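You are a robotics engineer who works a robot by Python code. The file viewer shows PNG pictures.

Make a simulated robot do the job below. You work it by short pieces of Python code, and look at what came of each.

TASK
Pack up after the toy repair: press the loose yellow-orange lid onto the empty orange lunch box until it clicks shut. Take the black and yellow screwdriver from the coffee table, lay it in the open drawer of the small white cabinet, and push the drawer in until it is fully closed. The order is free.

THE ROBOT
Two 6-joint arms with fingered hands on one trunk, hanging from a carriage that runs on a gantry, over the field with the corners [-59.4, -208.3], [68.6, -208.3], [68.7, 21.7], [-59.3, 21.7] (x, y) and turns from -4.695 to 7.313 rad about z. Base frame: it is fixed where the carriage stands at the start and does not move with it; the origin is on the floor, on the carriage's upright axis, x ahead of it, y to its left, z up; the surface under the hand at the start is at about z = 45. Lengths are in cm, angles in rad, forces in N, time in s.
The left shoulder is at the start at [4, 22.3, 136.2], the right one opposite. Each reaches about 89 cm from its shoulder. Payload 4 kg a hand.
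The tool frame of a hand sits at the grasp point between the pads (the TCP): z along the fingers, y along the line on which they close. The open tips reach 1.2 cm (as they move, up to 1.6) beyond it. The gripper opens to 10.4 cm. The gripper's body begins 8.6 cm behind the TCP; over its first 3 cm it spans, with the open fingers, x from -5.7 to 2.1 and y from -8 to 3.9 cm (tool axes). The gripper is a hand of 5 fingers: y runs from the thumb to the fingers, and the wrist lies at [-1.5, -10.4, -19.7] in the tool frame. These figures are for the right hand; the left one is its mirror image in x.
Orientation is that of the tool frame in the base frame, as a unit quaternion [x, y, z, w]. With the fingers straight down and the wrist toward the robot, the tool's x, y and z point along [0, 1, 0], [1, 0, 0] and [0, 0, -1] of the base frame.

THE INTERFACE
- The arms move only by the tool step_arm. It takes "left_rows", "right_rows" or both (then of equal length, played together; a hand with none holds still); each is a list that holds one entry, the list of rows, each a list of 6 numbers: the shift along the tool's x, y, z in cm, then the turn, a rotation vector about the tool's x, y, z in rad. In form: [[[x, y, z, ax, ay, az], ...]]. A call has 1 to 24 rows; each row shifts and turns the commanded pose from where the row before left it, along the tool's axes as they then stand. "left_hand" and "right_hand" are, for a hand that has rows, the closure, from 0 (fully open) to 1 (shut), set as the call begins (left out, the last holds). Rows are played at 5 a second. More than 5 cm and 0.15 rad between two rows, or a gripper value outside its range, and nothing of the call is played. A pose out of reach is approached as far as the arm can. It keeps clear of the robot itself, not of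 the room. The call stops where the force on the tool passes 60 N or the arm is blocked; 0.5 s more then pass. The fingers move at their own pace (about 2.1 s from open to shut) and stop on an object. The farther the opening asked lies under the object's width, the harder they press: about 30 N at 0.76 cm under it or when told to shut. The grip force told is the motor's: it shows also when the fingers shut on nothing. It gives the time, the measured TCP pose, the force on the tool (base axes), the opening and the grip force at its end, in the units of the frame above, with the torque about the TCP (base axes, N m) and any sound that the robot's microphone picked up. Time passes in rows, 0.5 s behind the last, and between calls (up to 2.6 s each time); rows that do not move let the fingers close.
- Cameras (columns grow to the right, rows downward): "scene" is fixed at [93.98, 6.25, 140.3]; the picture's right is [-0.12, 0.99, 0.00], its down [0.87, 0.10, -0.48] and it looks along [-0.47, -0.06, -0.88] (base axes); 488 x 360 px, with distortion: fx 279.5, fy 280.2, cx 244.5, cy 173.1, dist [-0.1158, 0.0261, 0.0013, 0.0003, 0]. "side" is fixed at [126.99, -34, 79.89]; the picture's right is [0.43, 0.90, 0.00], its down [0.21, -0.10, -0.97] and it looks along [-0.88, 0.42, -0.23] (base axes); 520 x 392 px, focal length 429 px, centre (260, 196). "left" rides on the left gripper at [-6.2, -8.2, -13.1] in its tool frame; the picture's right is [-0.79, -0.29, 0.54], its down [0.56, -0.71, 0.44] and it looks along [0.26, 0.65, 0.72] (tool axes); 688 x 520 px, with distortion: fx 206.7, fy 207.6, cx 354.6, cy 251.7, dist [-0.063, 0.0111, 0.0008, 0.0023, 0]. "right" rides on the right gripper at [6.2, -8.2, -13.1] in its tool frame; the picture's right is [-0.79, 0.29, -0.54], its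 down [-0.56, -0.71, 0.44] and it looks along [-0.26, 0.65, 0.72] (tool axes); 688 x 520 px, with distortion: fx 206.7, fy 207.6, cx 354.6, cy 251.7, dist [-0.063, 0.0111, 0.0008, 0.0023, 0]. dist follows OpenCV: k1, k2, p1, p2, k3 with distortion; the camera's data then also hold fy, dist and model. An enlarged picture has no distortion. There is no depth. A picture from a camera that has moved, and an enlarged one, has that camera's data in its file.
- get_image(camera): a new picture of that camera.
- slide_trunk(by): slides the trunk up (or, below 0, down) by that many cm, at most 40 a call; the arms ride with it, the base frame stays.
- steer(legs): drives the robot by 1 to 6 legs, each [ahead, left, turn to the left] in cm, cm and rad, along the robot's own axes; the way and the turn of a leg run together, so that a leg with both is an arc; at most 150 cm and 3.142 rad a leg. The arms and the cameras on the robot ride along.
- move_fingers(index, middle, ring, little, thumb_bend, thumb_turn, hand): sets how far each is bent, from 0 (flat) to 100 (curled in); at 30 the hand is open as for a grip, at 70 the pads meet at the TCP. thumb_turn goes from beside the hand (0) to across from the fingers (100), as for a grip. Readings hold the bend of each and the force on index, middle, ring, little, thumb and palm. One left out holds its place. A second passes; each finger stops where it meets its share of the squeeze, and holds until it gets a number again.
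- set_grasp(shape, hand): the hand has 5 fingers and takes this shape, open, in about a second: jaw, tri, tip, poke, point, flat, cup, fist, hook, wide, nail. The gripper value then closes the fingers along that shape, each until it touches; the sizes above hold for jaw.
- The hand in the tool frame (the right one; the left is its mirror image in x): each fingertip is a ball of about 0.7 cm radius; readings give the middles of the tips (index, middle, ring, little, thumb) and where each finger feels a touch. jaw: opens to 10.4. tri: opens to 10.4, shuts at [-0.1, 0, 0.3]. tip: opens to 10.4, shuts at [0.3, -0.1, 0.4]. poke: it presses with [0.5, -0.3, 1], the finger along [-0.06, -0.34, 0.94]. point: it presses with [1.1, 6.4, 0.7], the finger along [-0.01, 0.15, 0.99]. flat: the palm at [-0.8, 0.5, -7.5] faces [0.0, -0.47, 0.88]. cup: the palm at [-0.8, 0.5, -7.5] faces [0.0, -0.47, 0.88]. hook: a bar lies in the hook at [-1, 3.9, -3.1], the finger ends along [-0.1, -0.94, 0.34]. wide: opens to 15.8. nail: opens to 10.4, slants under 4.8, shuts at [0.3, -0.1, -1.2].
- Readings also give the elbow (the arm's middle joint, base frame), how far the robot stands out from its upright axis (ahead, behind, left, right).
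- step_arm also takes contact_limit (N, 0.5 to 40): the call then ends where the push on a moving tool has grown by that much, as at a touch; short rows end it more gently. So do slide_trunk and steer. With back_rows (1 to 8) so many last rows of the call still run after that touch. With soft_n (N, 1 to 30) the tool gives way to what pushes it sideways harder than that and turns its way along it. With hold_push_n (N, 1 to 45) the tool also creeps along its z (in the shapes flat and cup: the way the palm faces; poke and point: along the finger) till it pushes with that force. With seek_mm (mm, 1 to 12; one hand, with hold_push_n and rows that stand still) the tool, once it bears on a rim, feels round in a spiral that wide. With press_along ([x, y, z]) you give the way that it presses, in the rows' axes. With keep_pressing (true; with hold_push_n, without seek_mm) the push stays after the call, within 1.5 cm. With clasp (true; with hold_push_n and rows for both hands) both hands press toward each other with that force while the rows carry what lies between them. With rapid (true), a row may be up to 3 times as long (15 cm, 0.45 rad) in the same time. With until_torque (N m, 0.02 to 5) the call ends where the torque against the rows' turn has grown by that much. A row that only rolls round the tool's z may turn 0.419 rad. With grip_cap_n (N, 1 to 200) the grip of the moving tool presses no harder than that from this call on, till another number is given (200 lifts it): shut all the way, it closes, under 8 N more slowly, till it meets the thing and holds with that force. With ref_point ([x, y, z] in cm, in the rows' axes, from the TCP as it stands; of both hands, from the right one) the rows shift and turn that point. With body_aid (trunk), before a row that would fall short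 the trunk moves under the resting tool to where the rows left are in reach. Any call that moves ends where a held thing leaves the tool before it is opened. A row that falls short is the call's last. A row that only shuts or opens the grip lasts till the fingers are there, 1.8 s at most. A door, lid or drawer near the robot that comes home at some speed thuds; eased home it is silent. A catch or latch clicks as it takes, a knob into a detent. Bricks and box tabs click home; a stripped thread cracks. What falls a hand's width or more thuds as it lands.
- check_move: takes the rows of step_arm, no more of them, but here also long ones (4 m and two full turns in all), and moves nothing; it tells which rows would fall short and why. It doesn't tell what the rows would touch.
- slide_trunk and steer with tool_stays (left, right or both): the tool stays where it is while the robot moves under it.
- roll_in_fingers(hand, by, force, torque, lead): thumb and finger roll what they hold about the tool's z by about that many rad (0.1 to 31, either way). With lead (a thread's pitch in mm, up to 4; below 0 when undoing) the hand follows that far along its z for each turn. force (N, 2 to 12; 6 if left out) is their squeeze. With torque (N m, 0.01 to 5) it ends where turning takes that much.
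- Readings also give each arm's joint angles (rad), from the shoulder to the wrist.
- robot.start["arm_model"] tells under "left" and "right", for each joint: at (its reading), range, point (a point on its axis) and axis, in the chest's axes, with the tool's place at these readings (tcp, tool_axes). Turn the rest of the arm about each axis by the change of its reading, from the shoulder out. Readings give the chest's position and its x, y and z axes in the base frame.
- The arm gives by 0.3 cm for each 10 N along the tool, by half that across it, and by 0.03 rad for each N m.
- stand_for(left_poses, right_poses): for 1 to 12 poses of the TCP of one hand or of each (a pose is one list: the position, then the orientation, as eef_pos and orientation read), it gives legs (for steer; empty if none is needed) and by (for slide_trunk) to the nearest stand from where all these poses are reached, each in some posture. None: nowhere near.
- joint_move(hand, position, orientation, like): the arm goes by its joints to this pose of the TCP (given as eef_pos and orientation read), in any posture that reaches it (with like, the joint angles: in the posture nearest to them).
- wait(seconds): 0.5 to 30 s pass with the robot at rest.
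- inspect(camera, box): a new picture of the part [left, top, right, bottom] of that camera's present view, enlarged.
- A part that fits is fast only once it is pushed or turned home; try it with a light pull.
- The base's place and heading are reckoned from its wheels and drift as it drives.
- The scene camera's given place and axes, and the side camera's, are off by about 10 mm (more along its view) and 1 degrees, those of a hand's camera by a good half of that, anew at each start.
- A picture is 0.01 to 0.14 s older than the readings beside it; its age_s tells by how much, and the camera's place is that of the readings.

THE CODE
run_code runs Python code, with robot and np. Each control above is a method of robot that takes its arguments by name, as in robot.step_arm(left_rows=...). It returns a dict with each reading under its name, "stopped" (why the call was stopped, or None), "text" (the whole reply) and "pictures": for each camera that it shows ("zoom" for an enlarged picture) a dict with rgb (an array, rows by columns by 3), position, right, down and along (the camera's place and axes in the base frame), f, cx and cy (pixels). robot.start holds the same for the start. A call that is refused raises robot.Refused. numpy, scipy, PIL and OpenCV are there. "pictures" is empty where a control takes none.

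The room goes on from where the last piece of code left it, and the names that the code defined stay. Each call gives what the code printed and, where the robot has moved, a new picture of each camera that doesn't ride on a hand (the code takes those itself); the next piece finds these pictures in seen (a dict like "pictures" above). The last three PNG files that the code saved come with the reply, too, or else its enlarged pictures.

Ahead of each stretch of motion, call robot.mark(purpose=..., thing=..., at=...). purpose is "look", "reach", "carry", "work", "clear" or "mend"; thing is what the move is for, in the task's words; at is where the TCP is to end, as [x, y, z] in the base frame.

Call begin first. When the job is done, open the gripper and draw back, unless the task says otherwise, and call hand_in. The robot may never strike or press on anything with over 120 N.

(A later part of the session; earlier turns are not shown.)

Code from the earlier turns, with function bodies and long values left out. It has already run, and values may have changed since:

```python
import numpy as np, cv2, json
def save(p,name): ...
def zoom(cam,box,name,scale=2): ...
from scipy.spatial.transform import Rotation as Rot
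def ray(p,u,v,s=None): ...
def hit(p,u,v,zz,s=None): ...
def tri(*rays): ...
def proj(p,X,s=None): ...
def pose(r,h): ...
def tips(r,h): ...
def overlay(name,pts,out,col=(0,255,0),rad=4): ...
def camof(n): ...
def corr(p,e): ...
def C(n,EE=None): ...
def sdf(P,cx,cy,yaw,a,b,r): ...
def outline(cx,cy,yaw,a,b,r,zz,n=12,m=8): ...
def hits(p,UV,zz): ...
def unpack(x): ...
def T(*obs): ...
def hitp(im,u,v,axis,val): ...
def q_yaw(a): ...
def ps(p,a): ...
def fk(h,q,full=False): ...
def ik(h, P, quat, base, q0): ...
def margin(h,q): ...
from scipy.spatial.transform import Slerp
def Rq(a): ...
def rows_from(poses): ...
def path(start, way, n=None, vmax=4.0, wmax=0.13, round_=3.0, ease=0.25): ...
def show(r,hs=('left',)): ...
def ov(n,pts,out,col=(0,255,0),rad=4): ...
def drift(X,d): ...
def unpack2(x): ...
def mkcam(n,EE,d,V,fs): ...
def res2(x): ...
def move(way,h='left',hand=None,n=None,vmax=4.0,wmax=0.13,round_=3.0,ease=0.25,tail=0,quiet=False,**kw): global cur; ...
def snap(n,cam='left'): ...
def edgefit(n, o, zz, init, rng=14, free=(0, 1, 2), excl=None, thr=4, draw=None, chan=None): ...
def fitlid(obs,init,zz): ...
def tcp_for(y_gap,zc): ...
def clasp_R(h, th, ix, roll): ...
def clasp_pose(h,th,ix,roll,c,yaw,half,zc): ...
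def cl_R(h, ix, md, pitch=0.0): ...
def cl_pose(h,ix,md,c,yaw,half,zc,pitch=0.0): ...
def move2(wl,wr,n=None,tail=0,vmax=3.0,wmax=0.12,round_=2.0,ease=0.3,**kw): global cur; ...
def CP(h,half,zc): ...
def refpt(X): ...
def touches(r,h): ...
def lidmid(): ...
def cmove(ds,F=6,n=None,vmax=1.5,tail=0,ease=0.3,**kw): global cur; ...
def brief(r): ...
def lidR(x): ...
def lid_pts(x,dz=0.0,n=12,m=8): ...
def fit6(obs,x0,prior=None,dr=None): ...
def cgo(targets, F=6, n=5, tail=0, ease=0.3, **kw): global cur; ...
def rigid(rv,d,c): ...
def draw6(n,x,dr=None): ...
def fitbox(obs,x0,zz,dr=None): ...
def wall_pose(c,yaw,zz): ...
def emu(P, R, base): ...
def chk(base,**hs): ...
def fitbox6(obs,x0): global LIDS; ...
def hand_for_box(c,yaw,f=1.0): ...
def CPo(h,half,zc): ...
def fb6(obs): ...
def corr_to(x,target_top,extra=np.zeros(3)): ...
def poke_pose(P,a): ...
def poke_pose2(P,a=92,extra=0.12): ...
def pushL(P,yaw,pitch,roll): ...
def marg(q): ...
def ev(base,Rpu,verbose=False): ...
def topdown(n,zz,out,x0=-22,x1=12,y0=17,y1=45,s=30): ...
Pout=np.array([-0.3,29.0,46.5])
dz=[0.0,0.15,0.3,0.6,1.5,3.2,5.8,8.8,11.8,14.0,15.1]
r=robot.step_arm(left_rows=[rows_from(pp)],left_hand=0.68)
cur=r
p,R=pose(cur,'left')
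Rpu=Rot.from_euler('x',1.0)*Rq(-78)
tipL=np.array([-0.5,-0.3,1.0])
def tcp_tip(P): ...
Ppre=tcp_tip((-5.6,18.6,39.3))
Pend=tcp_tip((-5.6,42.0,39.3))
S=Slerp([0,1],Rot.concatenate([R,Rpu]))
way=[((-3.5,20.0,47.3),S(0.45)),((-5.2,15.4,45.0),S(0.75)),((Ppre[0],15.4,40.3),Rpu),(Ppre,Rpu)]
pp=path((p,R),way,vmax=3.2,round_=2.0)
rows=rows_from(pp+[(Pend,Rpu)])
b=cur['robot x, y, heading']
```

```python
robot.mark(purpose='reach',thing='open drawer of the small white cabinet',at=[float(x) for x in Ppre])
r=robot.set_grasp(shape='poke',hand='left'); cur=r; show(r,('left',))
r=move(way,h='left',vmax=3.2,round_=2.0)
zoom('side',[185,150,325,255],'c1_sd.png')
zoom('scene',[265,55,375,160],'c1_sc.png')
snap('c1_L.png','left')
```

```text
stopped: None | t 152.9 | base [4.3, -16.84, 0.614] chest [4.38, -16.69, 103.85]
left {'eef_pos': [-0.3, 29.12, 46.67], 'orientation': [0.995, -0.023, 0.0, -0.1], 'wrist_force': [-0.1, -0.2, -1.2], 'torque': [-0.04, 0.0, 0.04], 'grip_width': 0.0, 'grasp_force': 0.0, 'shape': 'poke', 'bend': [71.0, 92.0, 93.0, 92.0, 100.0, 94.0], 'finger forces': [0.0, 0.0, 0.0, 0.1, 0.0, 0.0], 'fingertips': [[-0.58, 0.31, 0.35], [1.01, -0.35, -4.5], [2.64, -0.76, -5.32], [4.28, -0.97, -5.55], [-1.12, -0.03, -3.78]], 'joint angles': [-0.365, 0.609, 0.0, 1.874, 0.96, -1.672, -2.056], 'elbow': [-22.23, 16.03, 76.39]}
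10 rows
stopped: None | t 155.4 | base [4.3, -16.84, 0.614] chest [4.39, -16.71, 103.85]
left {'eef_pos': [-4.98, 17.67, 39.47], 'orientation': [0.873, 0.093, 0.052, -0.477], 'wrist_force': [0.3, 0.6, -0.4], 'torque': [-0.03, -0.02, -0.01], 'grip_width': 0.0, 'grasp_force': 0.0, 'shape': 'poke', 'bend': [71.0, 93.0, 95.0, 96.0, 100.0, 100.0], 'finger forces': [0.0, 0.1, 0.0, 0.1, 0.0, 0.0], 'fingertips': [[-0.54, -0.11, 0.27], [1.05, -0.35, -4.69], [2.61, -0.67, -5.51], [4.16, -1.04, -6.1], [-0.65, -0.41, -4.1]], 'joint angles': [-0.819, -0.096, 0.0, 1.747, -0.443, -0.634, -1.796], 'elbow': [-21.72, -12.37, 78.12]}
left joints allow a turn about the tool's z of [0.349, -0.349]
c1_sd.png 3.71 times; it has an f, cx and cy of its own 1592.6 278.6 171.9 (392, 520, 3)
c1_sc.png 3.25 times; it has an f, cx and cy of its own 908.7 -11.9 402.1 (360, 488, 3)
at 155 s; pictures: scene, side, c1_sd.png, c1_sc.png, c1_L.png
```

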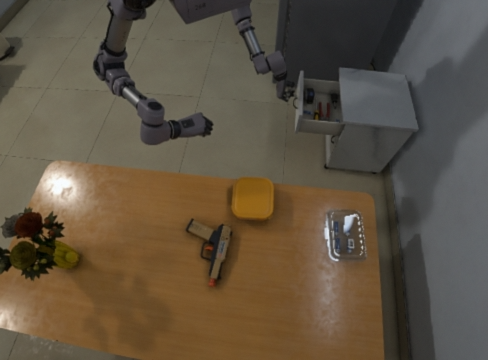

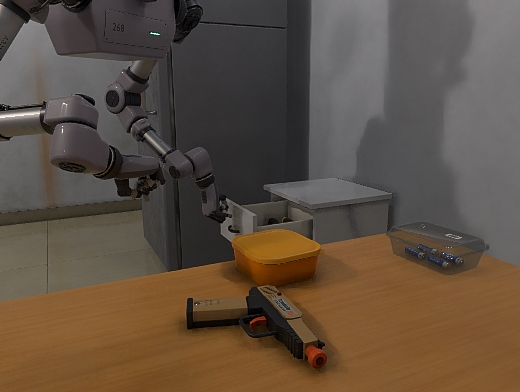

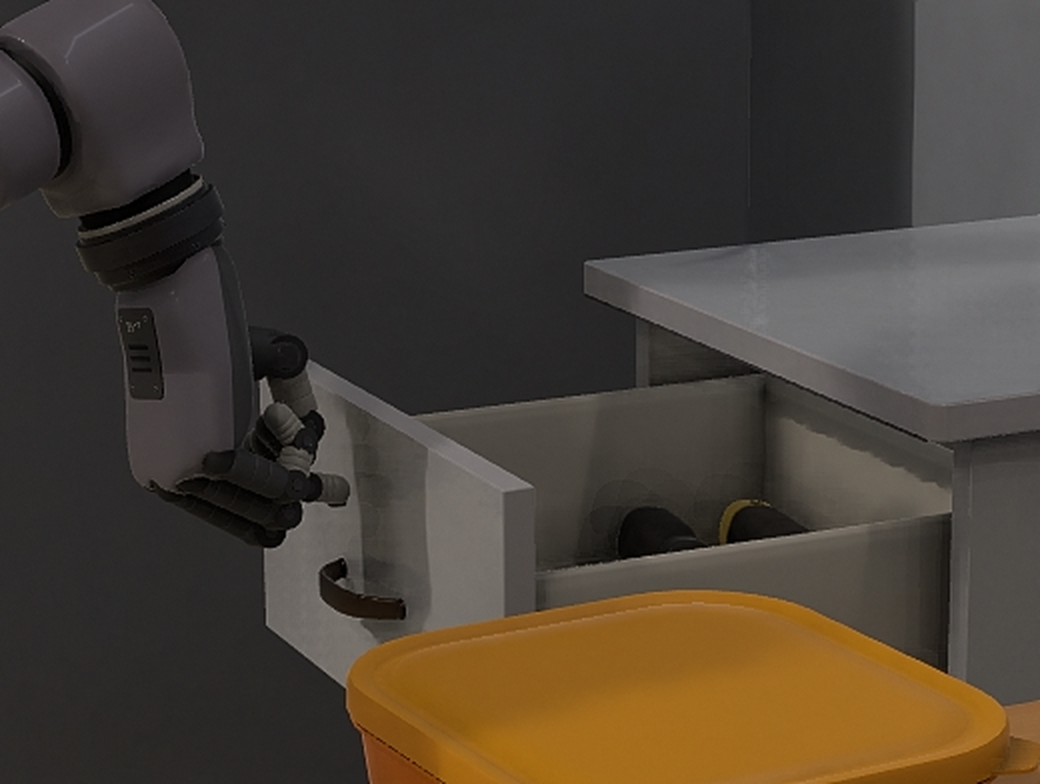

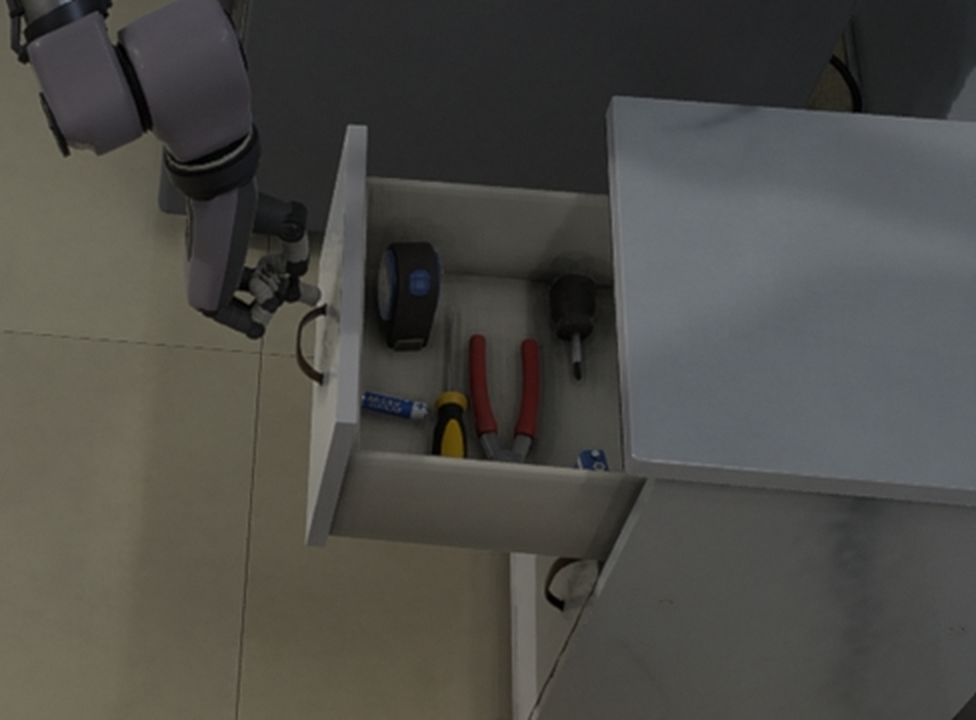

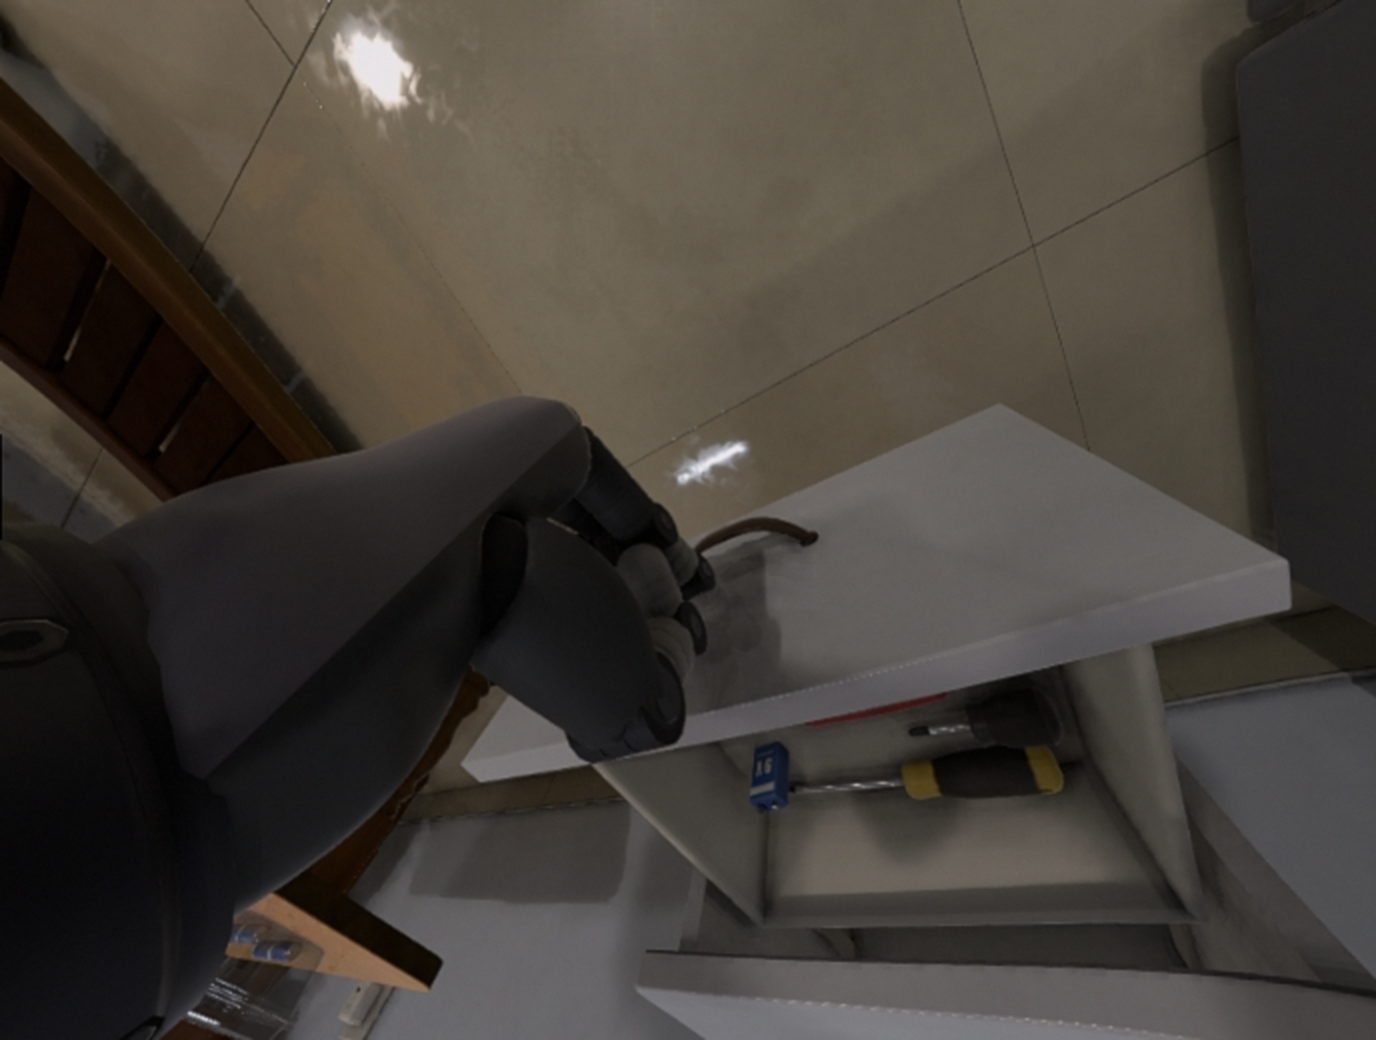

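```python
p,R=pose(cur,'left')
robot.mark(purpose='work',thing='drawer of the small white cabinet',at=[float(p[0]),38.9,float(p[2])])
steps=[0.5,0.5,0.7,1.2]+[2.0]*7+[1.5,1.0,0.6]+[0.4]*7
ys=np.cumsum(steps); print(len(steps),p[1]+ys[-1])
pp=[(p,R)]+[(p+[0,y,0],R) for y in ys]
r=robot.step_arm(left_rows=[rows_from(pp)],contact_limit=14); cur=r; show(r,('left',))
print([l for l in r['text'].split('\n') if 'sound' in l or 'heard' in l])
zoom('side',[245,160,345,235],'c2_sd.png')
zoom('scene',[300,60,420,180],'c2_sc.png')
snap('c2_L.png','left')
```

```text
21 40.46999999999999
stopped: None | t 165.5 | base [4.3, -16.84, 0.614] chest [4.46, -17.0, 103.93]
left {'eef_pos': [-4.93, 39.52, 39.57], 'orientation': [0.871, 0.093, 0.051, -0.48], 'wrist_force': [-0.7, -10.7, 1.1], 'torque': [0.33, 0.1, 0.09], 'grip_width': 0.0, 'grasp_force': 0.0, 'shape': 'poke', 'bend': [70.0, 93.0, 95.0, 96.0, 100.0, 100.0], 'finger forces': [2.6, 0.0, 0.1, 0.0, 8.5, 0.0], 'fingertips': [[-0.51, 0.13, 0.4], [1.05, -0.35, -4.69], [2.61, -0.67, -5.51], [4.16, -1.04, -6.1], [-0.59, -0.18, -4.17]], 'touch': [[-0.5, -0.12, 0.75], None, None, None, [-0.17, -2.74, -2.49]], 'joint angles': [-0.506, 0.41, 0.0, 1.571, 0.084, -0.768, -1.833], 'elbow': [-23.36, 7.8, 74.68]}
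left joints allow a turn about the tool's z of [2.793, -0.698]
[]
c2_sd.png 5.20 times; it has an f, cx and cy of its own 2229.7 78.0 188.2 (392, 520, 3)
c2_sc.png 2.81 times; it has an f, cx and cy of its own 786.1 -98.0 339.6 (360, 488, 3)
at 166 s; pictures: scene, side, c2_sd.png, c2_sc.png, c2_L.png
```

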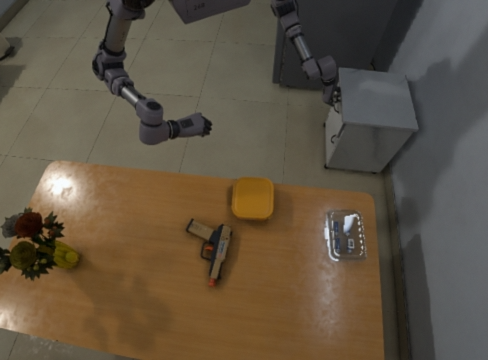

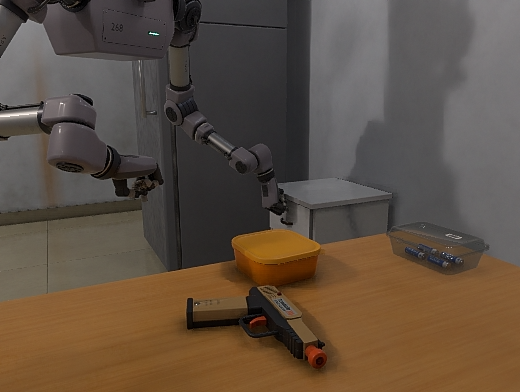

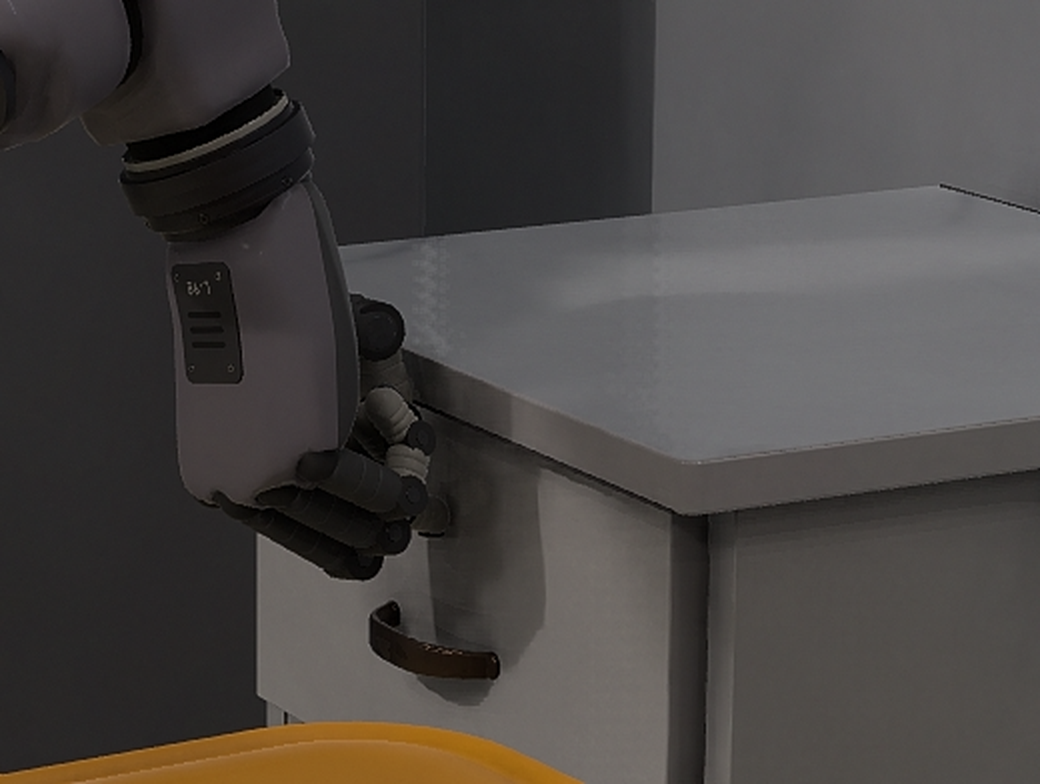

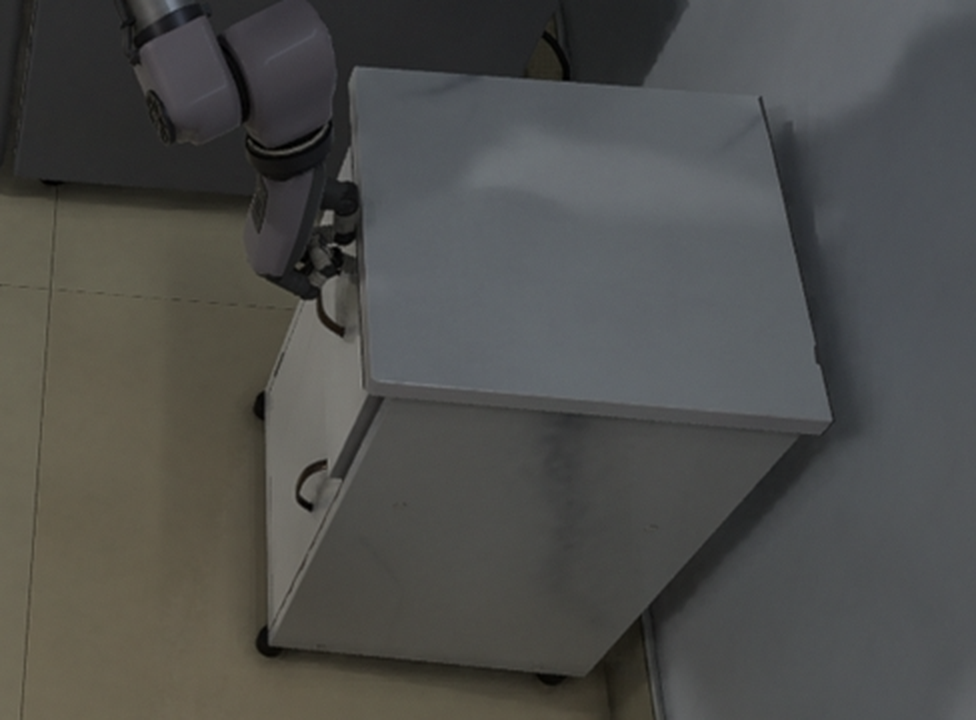

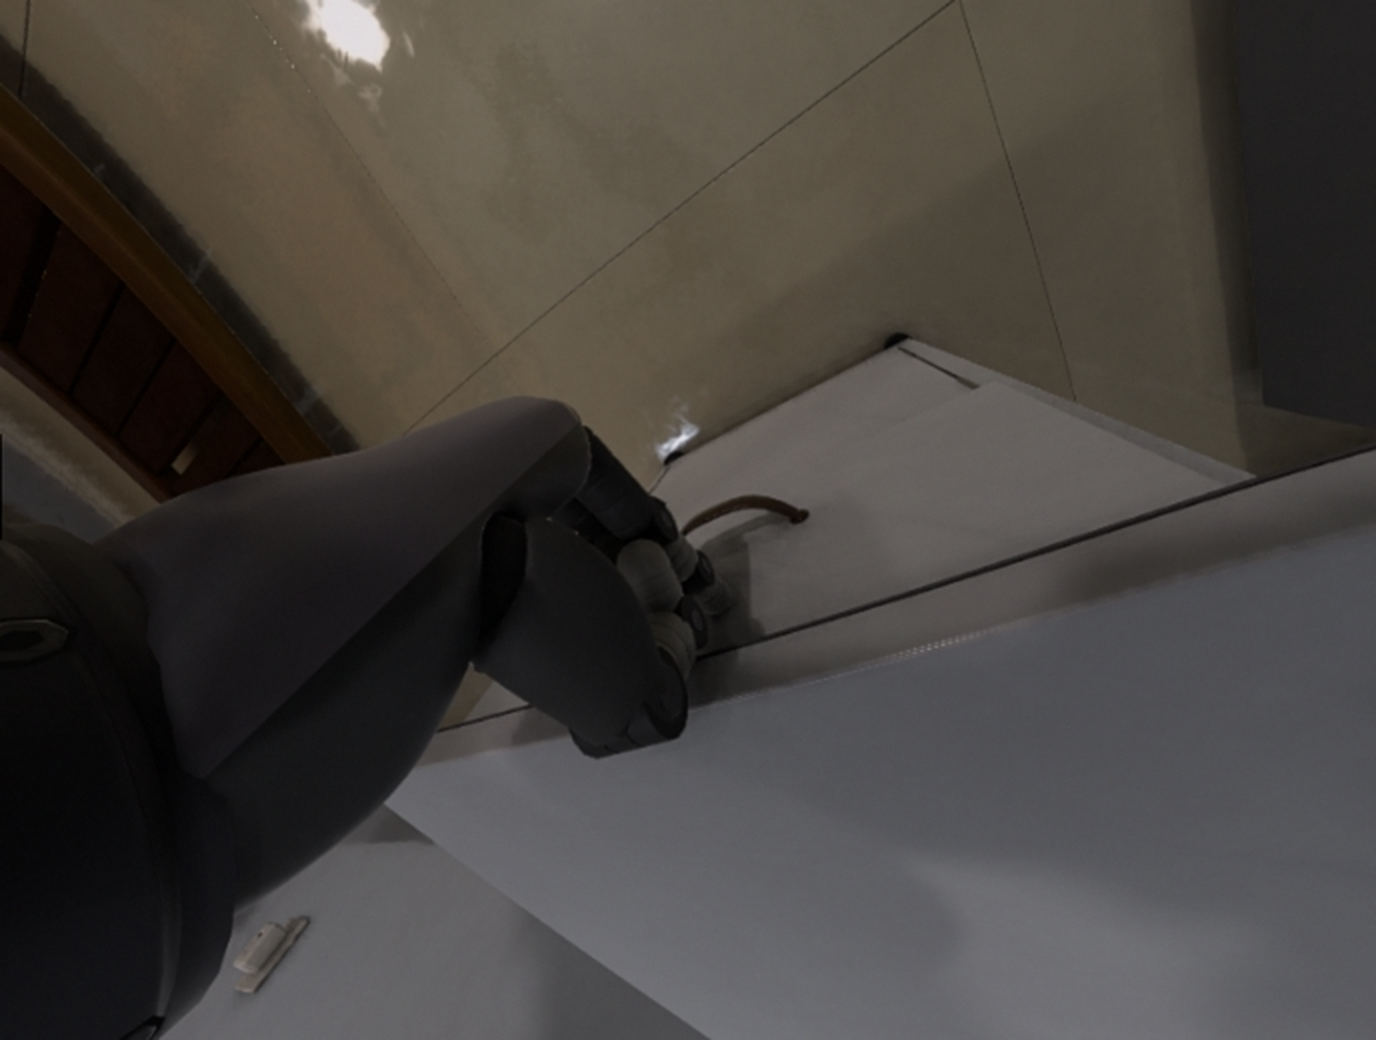

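```python
print('panel outer corner',hitp('c2_sd',670,600,0,9.05),' meets side',hitp('c2_sd',708,600,0,9.05))
print('far corner',hitp('c2_sd',257,690,0,-20.3))
print('top corner',hitp('c2_sd',680,462,2,45), hitp('c2_sd',410,352,2,45))
p,R=pose(cur,'left')
tipw=p+R.apply(tipL); print('tip',tipw)
def about_tip(dt,dy,dz=0):
    Rn=Rot.from_euler('x',dt)*R
    return tipw+[0,dy,dz]-Rn.apply(tipL),Rn
seq=[about_tip(0.08,-0.35),about_tip(0.2,-0.5),about_tip(0.33,-0.5),about_tip(0.44,-0.3),about_tip(0.5,0.1)]+[about_tip(0.5,0.1+0.4*i) for i in range(1,8)]
print(robot.check_move(left_rows=[rows_from([(p,R)]+seq)])['text'][:500])
b=cur['robot x, y, heading']
q,e,pts=ik('left',seq[-1][0],seq[-1][1].as_quat(),(b[0],b[1],b[2],103.85),cur['left_joint angles']); print(np.round(q,2),e,np.round(pts[3]),np.round(pts[5]))
P_,R_=seq[8]; print(np.round(P_+R_.apply([tipL,[0,-2.74,-2.49],[0,-3.4,-2.85],[0,-5.5,-4.5],[0,-8,-8.6],[1,3.5,-1.2],[-6.2,-8.2,-13.1]]),1))
```

```text
panel outer corner [ 9.05  40.725 39.691]  meets side [ 9.05  42.163 39.507]
far corner [-20.3    40.874  28.625]
top corner [11.698 39.29  45.   ] [-5.703 39.342 45.   ]
tip [-5.482 40.466 39.195]
every row is in reach
left fingertips at the last pose, as now bent (base frame): [[-5.5, 43.6, 38.7], [-4.0, 38.6, 40.0], [-2.5, 37.8, 40.7], [-1.0, 37.2, 41.4], [-5.6, 39.0, 39.4]]
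[-0.41  0.33  0.    1.05 -1.37 -0.42 -0.62] 2.3925631991194207e-14 [-20.   7.  73.] [-6. 23. 51.]
[[ -5.5  42.2  39.2]
 [ -5.5  38.8  41.9]
 [ -5.6  38.5  42.6]
 [ -6.1  37.   44.7]
 [ -6.6  33.1  47.4]
 [ -3.2  39.8  35.9]
 [-12.7  28.5  46.6]]
at 166 s; pictures: scene, side
```

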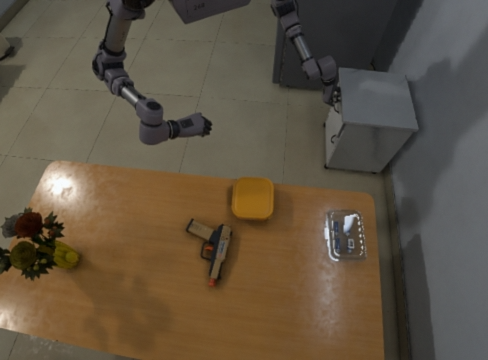

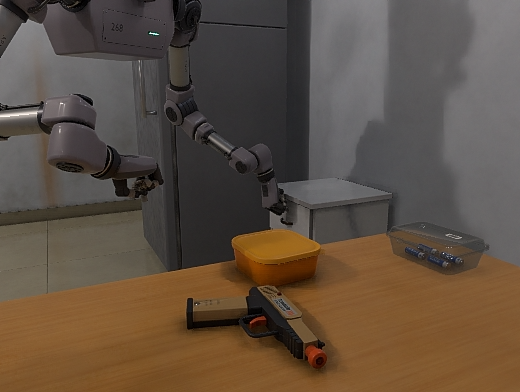

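```python
robot.mark(purpose='work',thing='drawer of the small white cabinet',at=[-5.0,41.2,39.0])
pc=p+[0,0.95,0]   # commanded pose: the arm gave way by this much
seq=[about_tip(0.05,0.1),about_tip(0.17,-0.25),about_tip(0.30,-0.3),about_tip(0.42,-0.3),about_tip(0.5,-0.2)]
r=robot.step_arm(left_rows=[rows_from([(pc,R)]+seq)]); cur=r; show(r,('left',))
p2,R2=pose(cur,'left'); print('tip',p2+R2.apply(tipL))
if r['stopped'] is None and max(r['left_finger forces'][1:])<1:
    ys=np.cumsum([0.4]*4+[0.3]*6)
    r=robot.step_arm(left_rows=[rows_from([(p2,R2)]+[(p2+[0,y,0],R2) for y in ys])],contact_limit=12); cur=r; show(r,('left',))
    print([l for l in r['text'].split('\n') if 'sound' in l or 'heard' in l])
    p3,R3=pose(cur,'left'); print('tip',p3+R3.apply(tipL))
zoom('side',[245,160,345,235],'c3_sd.png')
zoom('scene',[305,100,385,180],'c3_sc.png')
snap('c3_L.png','left')
```

```text
stopped: None | t 167.0 | base [4.3, -16.84, 0.614] chest [4.36, -16.72, 103.74]
left {'eef_pos': [-4.96, 39.22, 39.21], 'orientation': [0.727, 0.078, 0.072, -0.679], 'wrist_force': [0.0, 0.0, -0.9], 'torque': [0.01, -0.01, 0.01], 'grip_width': 0.0, 'grasp_force': 0.0, 'shape': 'poke', 'bend': [71.0, 93.0, 95.0, 96.0, 100.0, 100.0], 'finger forces': [0.1, 0.0, 0.1, 0.0, 0.1, 0.1], 'fingertips': [[-0.52, -0.01, 0.27], [1.05, -0.35, -4.69], [2.61, -0.67, -5.51], [4.16, -1.04, -6.1], [-0.66, -0.33, -4.08]], 'joint angles': [-0.476, 0.284, 0.0, 1.124, -1.379, -0.459, -0.637], 'elbow': [-21.26, 4.38, 72.92]}
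left joints allow a turn about the tool's z of [1.571, 0.0]
tip [-5.513 40.23  39.329]
stopped: stopped in row 9 (left hand): the force on the tool changed by as much as was asked; the commanded pose now lies on the row's line, as far along as the tool got | t 169.2 | base [4.3, -16.83, 0.614] chest [4.42, -16.77, 103.82]
left {'eef_pos': [-4.84, 40.62, 39.06], 'orientation': [0.728, 0.08, 0.072, -0.677], 'wrist_force': [1.2, -7.2, -0.2], 'torque': [-0.01, 0.0, 0.07], 'grip_width': 0.0, 'grasp_force': 0.1, 'shape': 'poke', 'bend': [71.0, 93.0, 95.0, 96.0, 100.0, 100.0], 'finger forces': [6.6, 0.1, 0.0, 0.0, 0.0, 0.0], 'fingertips': [[-0.48, -0.17, 0.19], [1.05, -0.35, -4.69], [2.61, -0.67, -5.51], [4.16, -1.04, -6.1], [-0.66, -0.33, -4.08]], 'touch': [[-0.9, 0.1, 1.04], None, None, None, None], 'joint angles': [-0.447, 0.305, 0.0, 1.091, -1.36, -0.438, -0.639], 'elbow': [-20.44, 5.81, 72.97]}
left joints allow a turn about the tool's z of [1.396, 0.0]
heard thud
stopped in row 9 (left hand) the force on the tool changed by as much as was asked; the commanded pose now lies on the row's line, as far along as the tool got
['heard: thud']
tip [-5.396 41.629 39.173]
c3_sd.png 5.20 times; it has an f, cx and cy of its own 2229.7 78.0 188.2 (392, 520, 3)
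c3_sc.png 4.34 times; it has an f, cx and cy of its own 1212.8 -204.7 329.2 (360, 488, 3)
at 169 s; pictures: scene, side, c3_sd.png, c3_sc.png, c3_L.png
```

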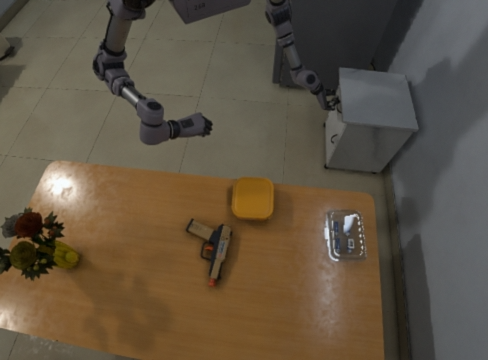

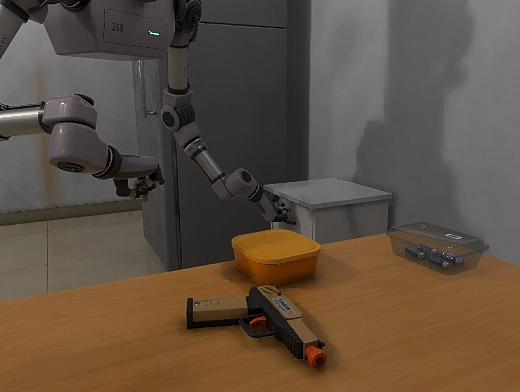

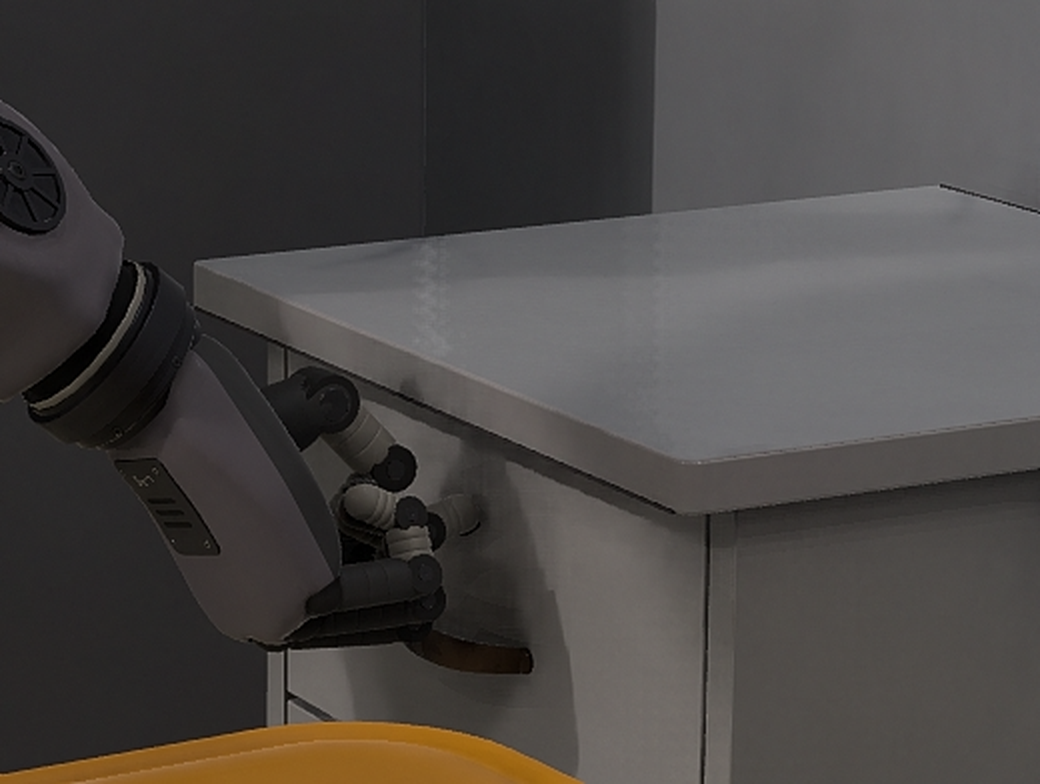

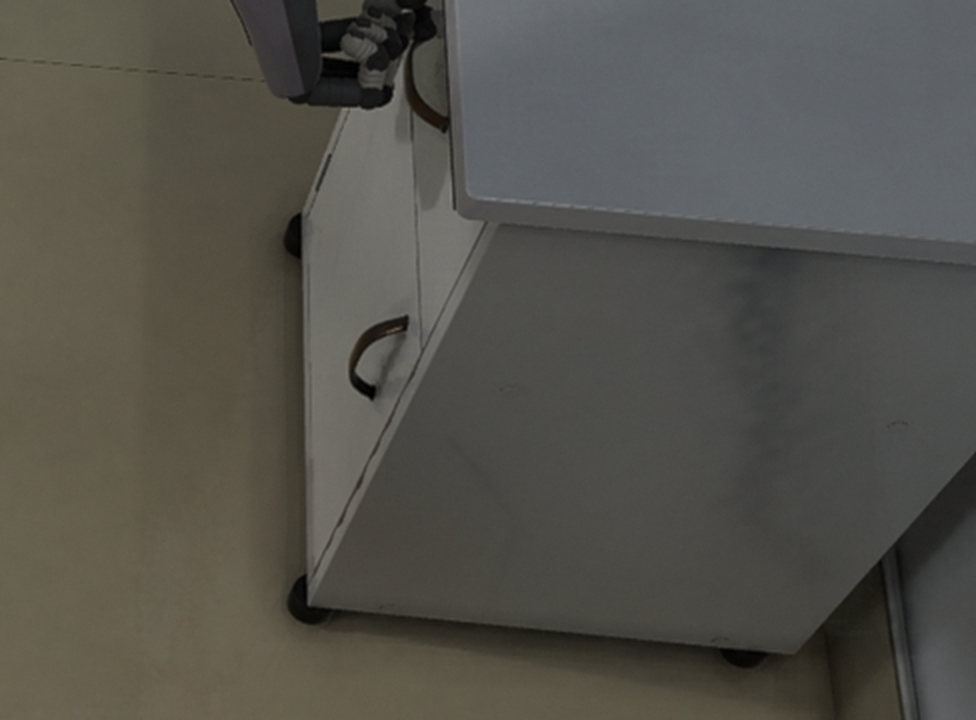

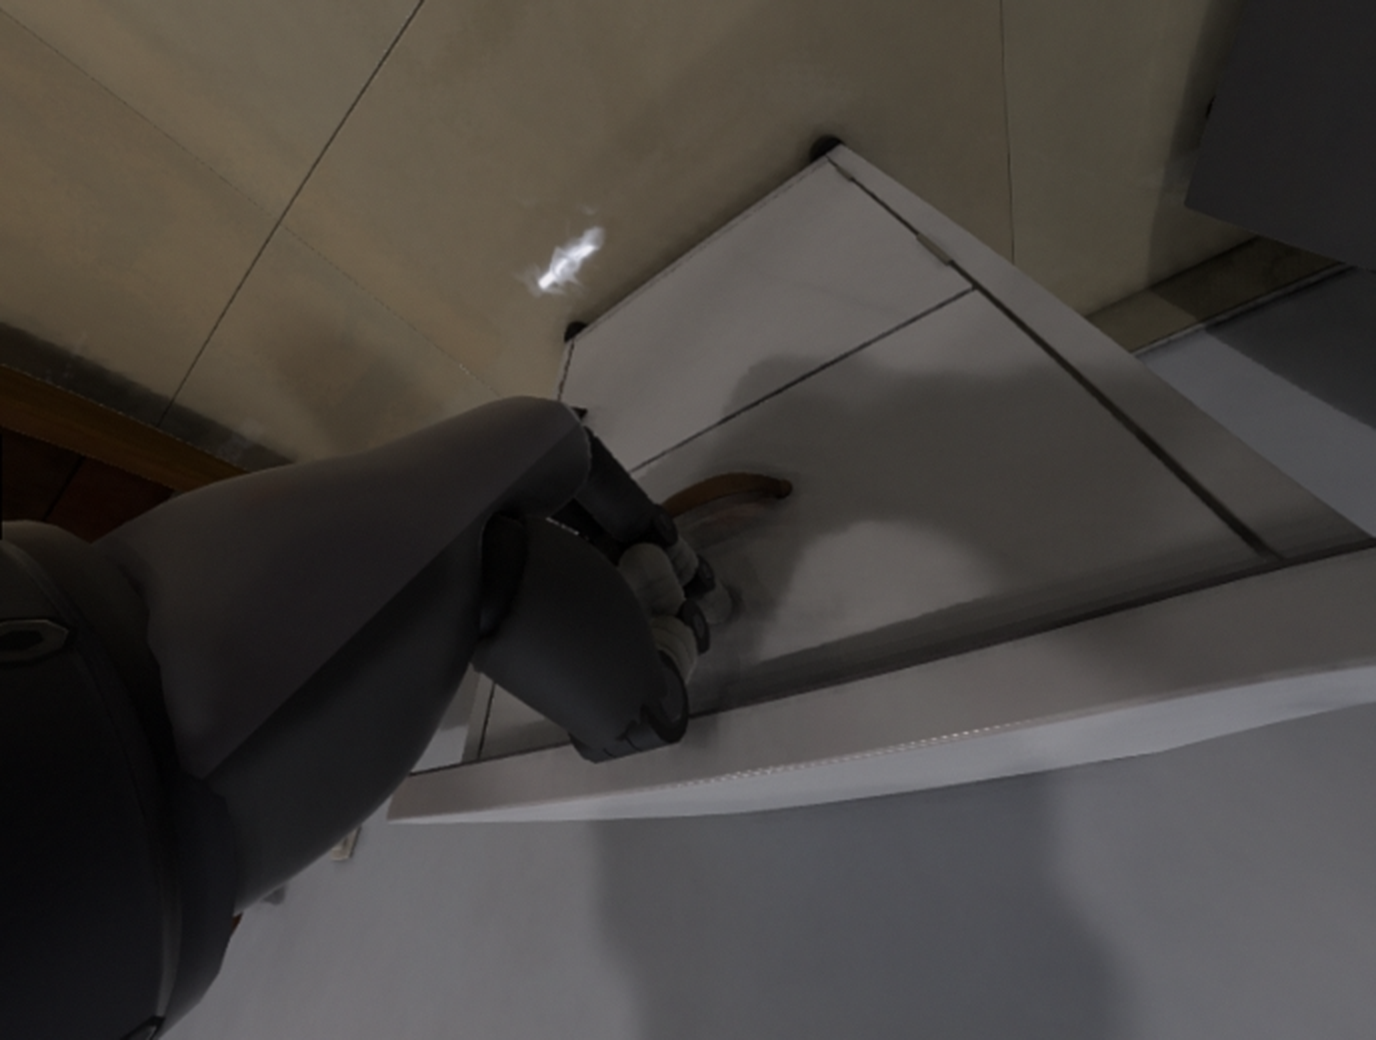

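```python
p,R=pose(cur,'left')
Pb=np.array([-4.0,27.0,45.5])
way=[(p+[0,-5,0.3],R),(Pb,R)]
t=robot.check_move(left_rows=[rows_from(path((p,R),way,vmax=3.0))])['text']; print(t[:200])
if t.startswith('every row'):
    robot.mark(purpose='clear',thing='drawer of the small white cabinet',at=[float(x) for x in Pb])
    r=move(way,h='left',vmax=3.0,hand=0.0)
    r=robot.set_grasp(shape='jaw',hand='left'); cur=r
    r=robot.set_grasp(shape='jaw',hand='right'); cur=r; show(r,('left','right'))
    zoom('side',[245,160,345,235],'e1_sd.png')
    zoom('side',[220,215,335,300],'e2_sd.png')
    snap('e1_L.png','left')
```

```text
every row is in reach
left fingertips at the last pose, as now bent (base frame): [[-4.7, 27.6, 45.6], [-3.3, 22.8, 46.5], [-1.8, 22.0, 47.1], [-0.3, 21.4, 47.8], [-4.8, 23.3, 46.0]]
7 rows
stopped: None | t 170.8 | base [4.3, -16.84, 0.614] chest [4.41, -16.69, 103.88]
left {'eef_pos': [-4.29, 27.5, 45.74], 'orientation': [0.728, 0.078, 0.072, -0.677], 'wrist_force': [-0.4, -0.4, -0.5], 'torque': [0.0, 0.01, 0.0], 'grip_width': 0.0, 'grasp_force': 0.1, 'shape': 'poke', 'bend': [71.0, 93.0, 95.0, 96.0, 100.0, 100.0], 'finger forces': [0.0, 0.0, 0.0, 0.1, 0.1, 0.1], 'fingertips': [[-0.49, -0.11, 0.28], [1.05, -0.35, -4.69], [2.61, -0.67, -5.51], [4.16, -1.04, -6.1], [-0.66, -0.33, -4.08]], 'joint angles': [-0.761, 0.073, 0.0, 1.559, -1.34, -0.583, -0.901], 'elbow': [-24.32, -6.35, 77.11]}
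left joints allow a turn about the tool's z of [2.443, -0.175]
stopped: None | t 172.7 | base [4.3, -16.84, 0.614] chest [4.41, -16.67, 103.88]
left {'eef_pos': [-4.2, 27.61, 45.72], 'orientation': [0.727, 0.078, 0.072, -0.678], 'wrist_force': [-0.2, 0.1, -0.1], 'torque': [-0.02, 0.0, 0.0], 'grip_width': 9.8, 'grasp_force': 0.0, 'shape': 'jaw', 'bend': [31.0, 30.0, 30.0, 30.0, 33.0, 98.0], 'finger forces': [0.1, 0.0, 0.1, 0.0, 0.0, 0.0], 'fingertips': [[-1.08, 5.74, 0.45], [0.96, 5.9, 0.4], [3.07, 5.9, 0.05], [5.52, 5.55, -1.73], [0.02, -6.03, 0.22]], 'joint angles': [-0.759, 0.075, 0.0, 1.555, -1.346, -0.583, -0.894], 'elbow': [-24.16, -6.4, 76.67]}
right {'eef_pos': [32.89, -16.39, 57.33], 'orientation': [-0.273, 0.933, 0.215, -0.092], 'wrist_force': [0.1, 0.4, -0.1], 'torque': [0.0, 0.01, -0.05], 'grip_width': 9.59, 'grasp_force': 0.1, 'shape': 'jaw', 'bend': [33.0, 34.0, 36.0, 41.0, 34.0, 98.0], 'finger forces': [0.0, 0.1, 0.0, 0.1, 0.0, 0.0], 'fingertips': [[0.99, 5.49, 0.37], [-1.03, 5.41, 0.5], [-2.9, 4.96, 0.21], [-5.3, 4.55, -1.44], [0.04, -5.7, 0.18]], 'joint angles': [-0.45, 0.513, 0.0, 2.178, 1.539, -1.354, -1.299], 'elbow': [21.76, -52.12, 75.5]}
e1_sd.png 5.20 times; it has an f, cx and cy of its own 2229.7 78.0 188.2 (392, 520, 3)
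e2_sd.png 4.52 times; it has an f, cx and cy of its own 1938.9 180.9 -82.1 (392, 520, 3)
at 174 s; pictures: scene, side, e1_sd.png, e2_sd.png, e1_L.png
```

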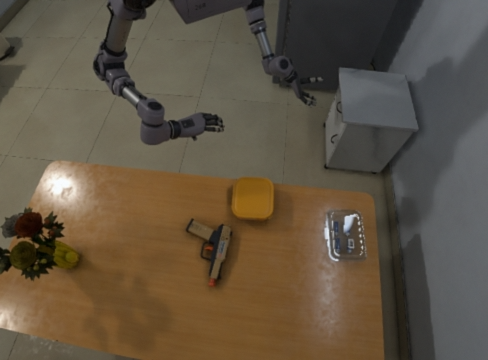

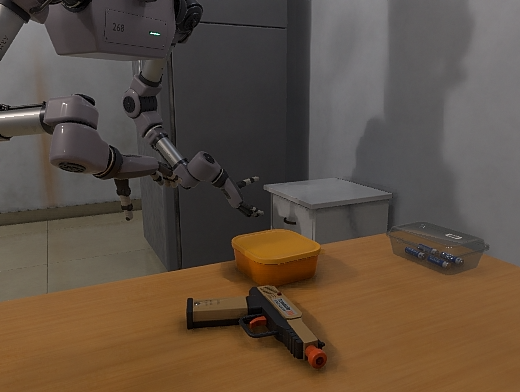

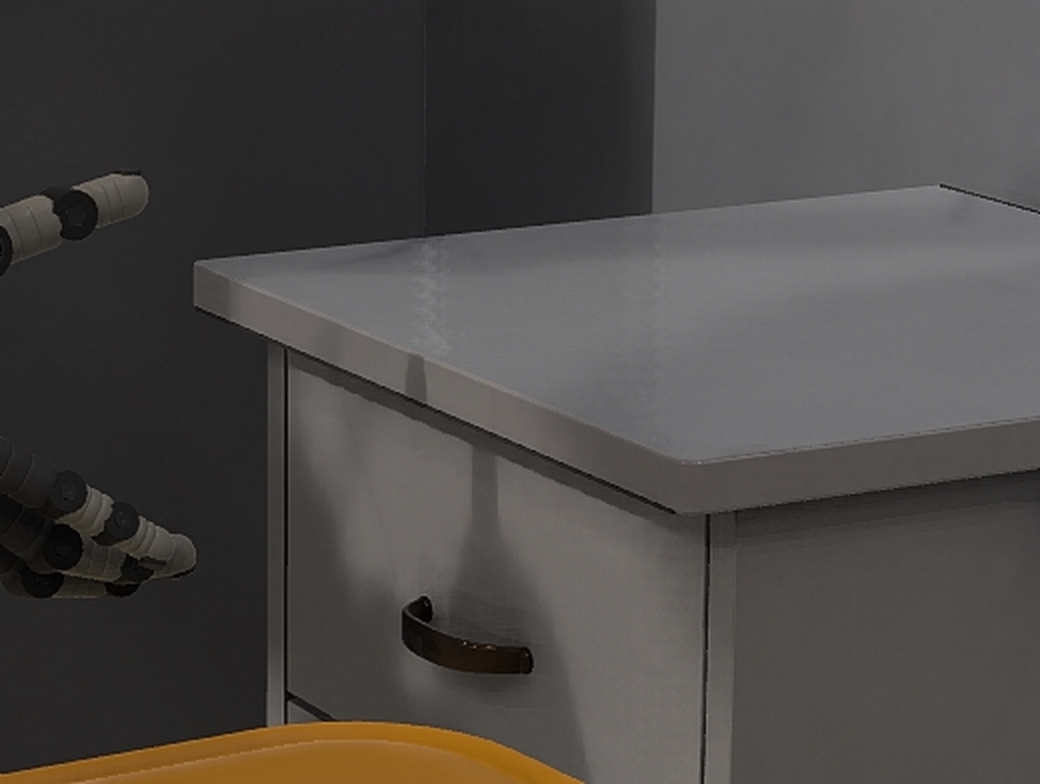

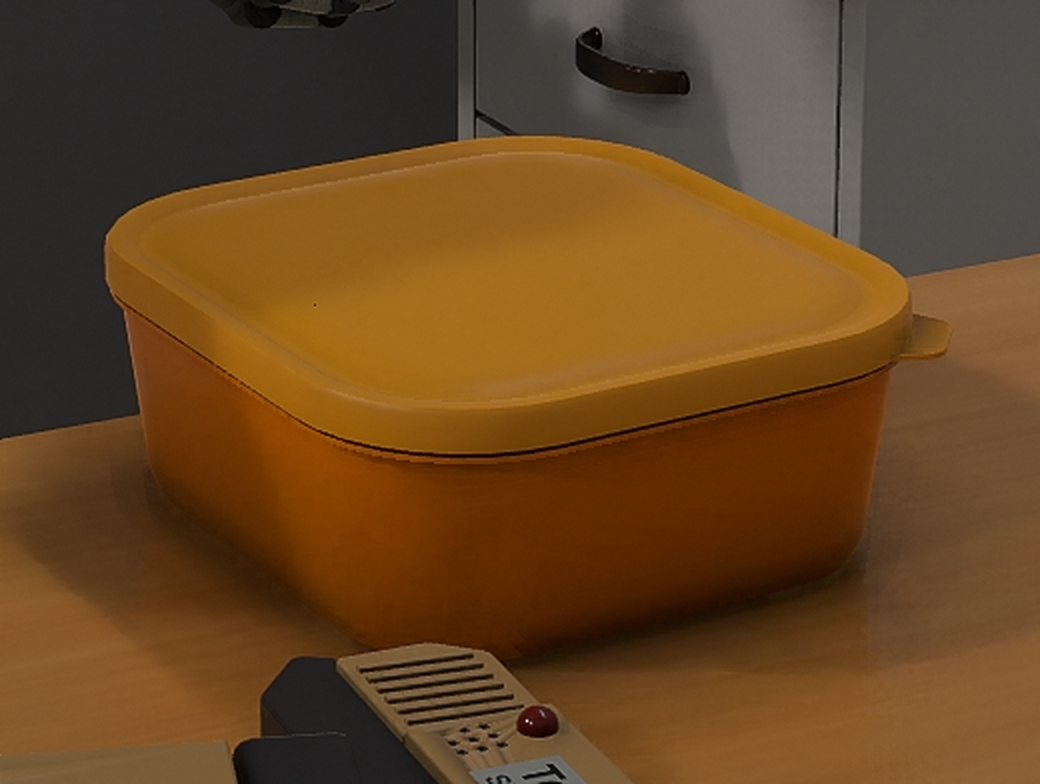

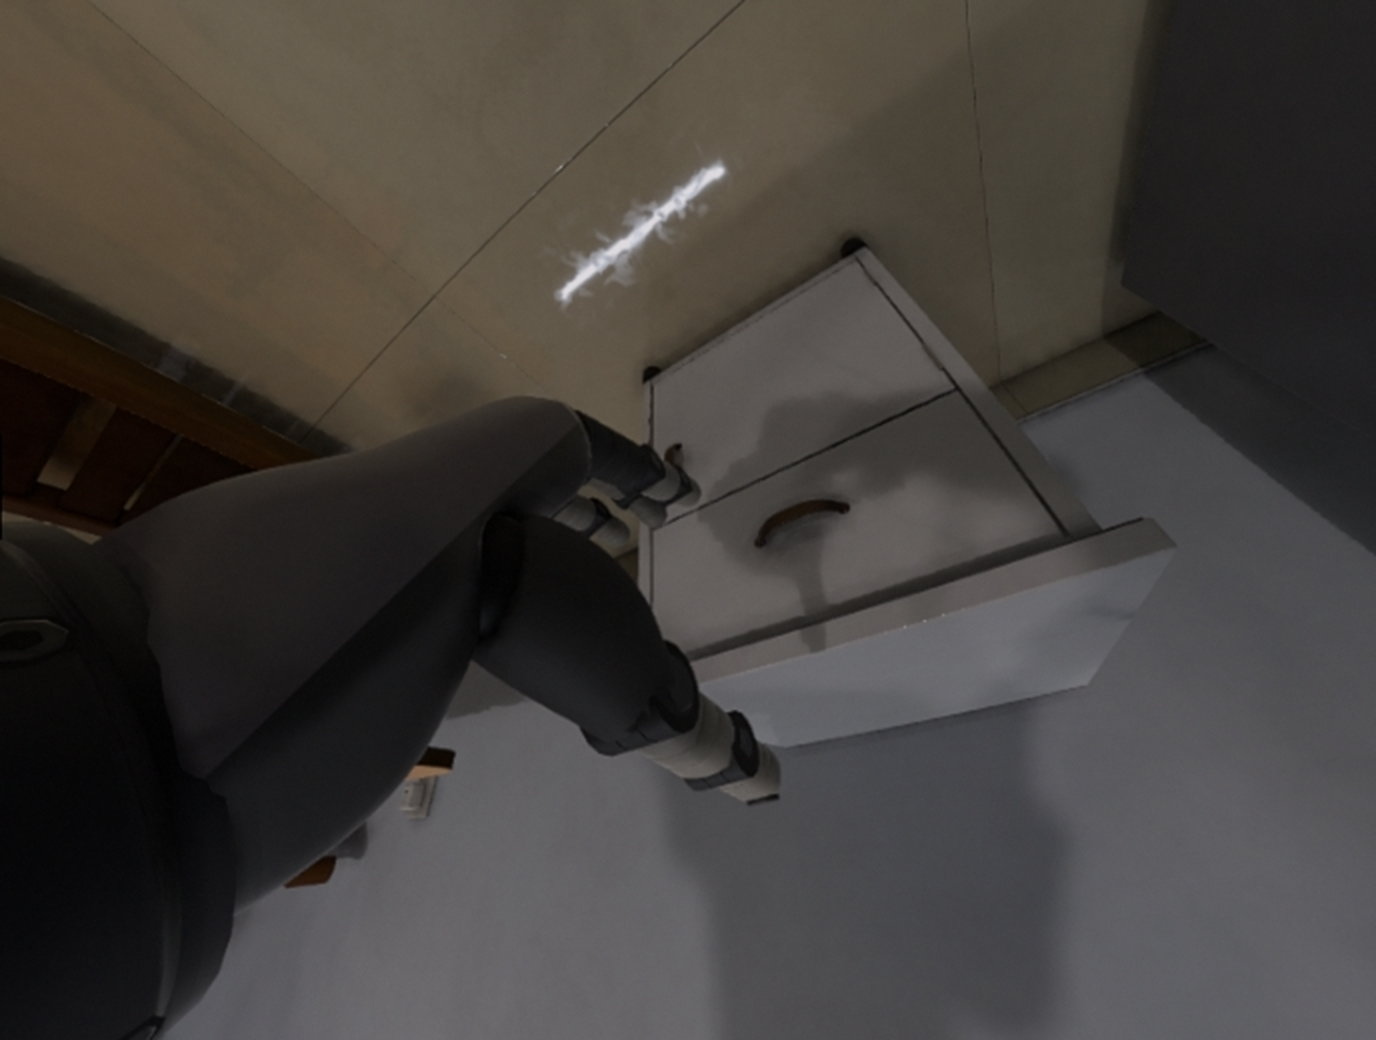

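Request:
hand_in()

```text
Handed in.
```

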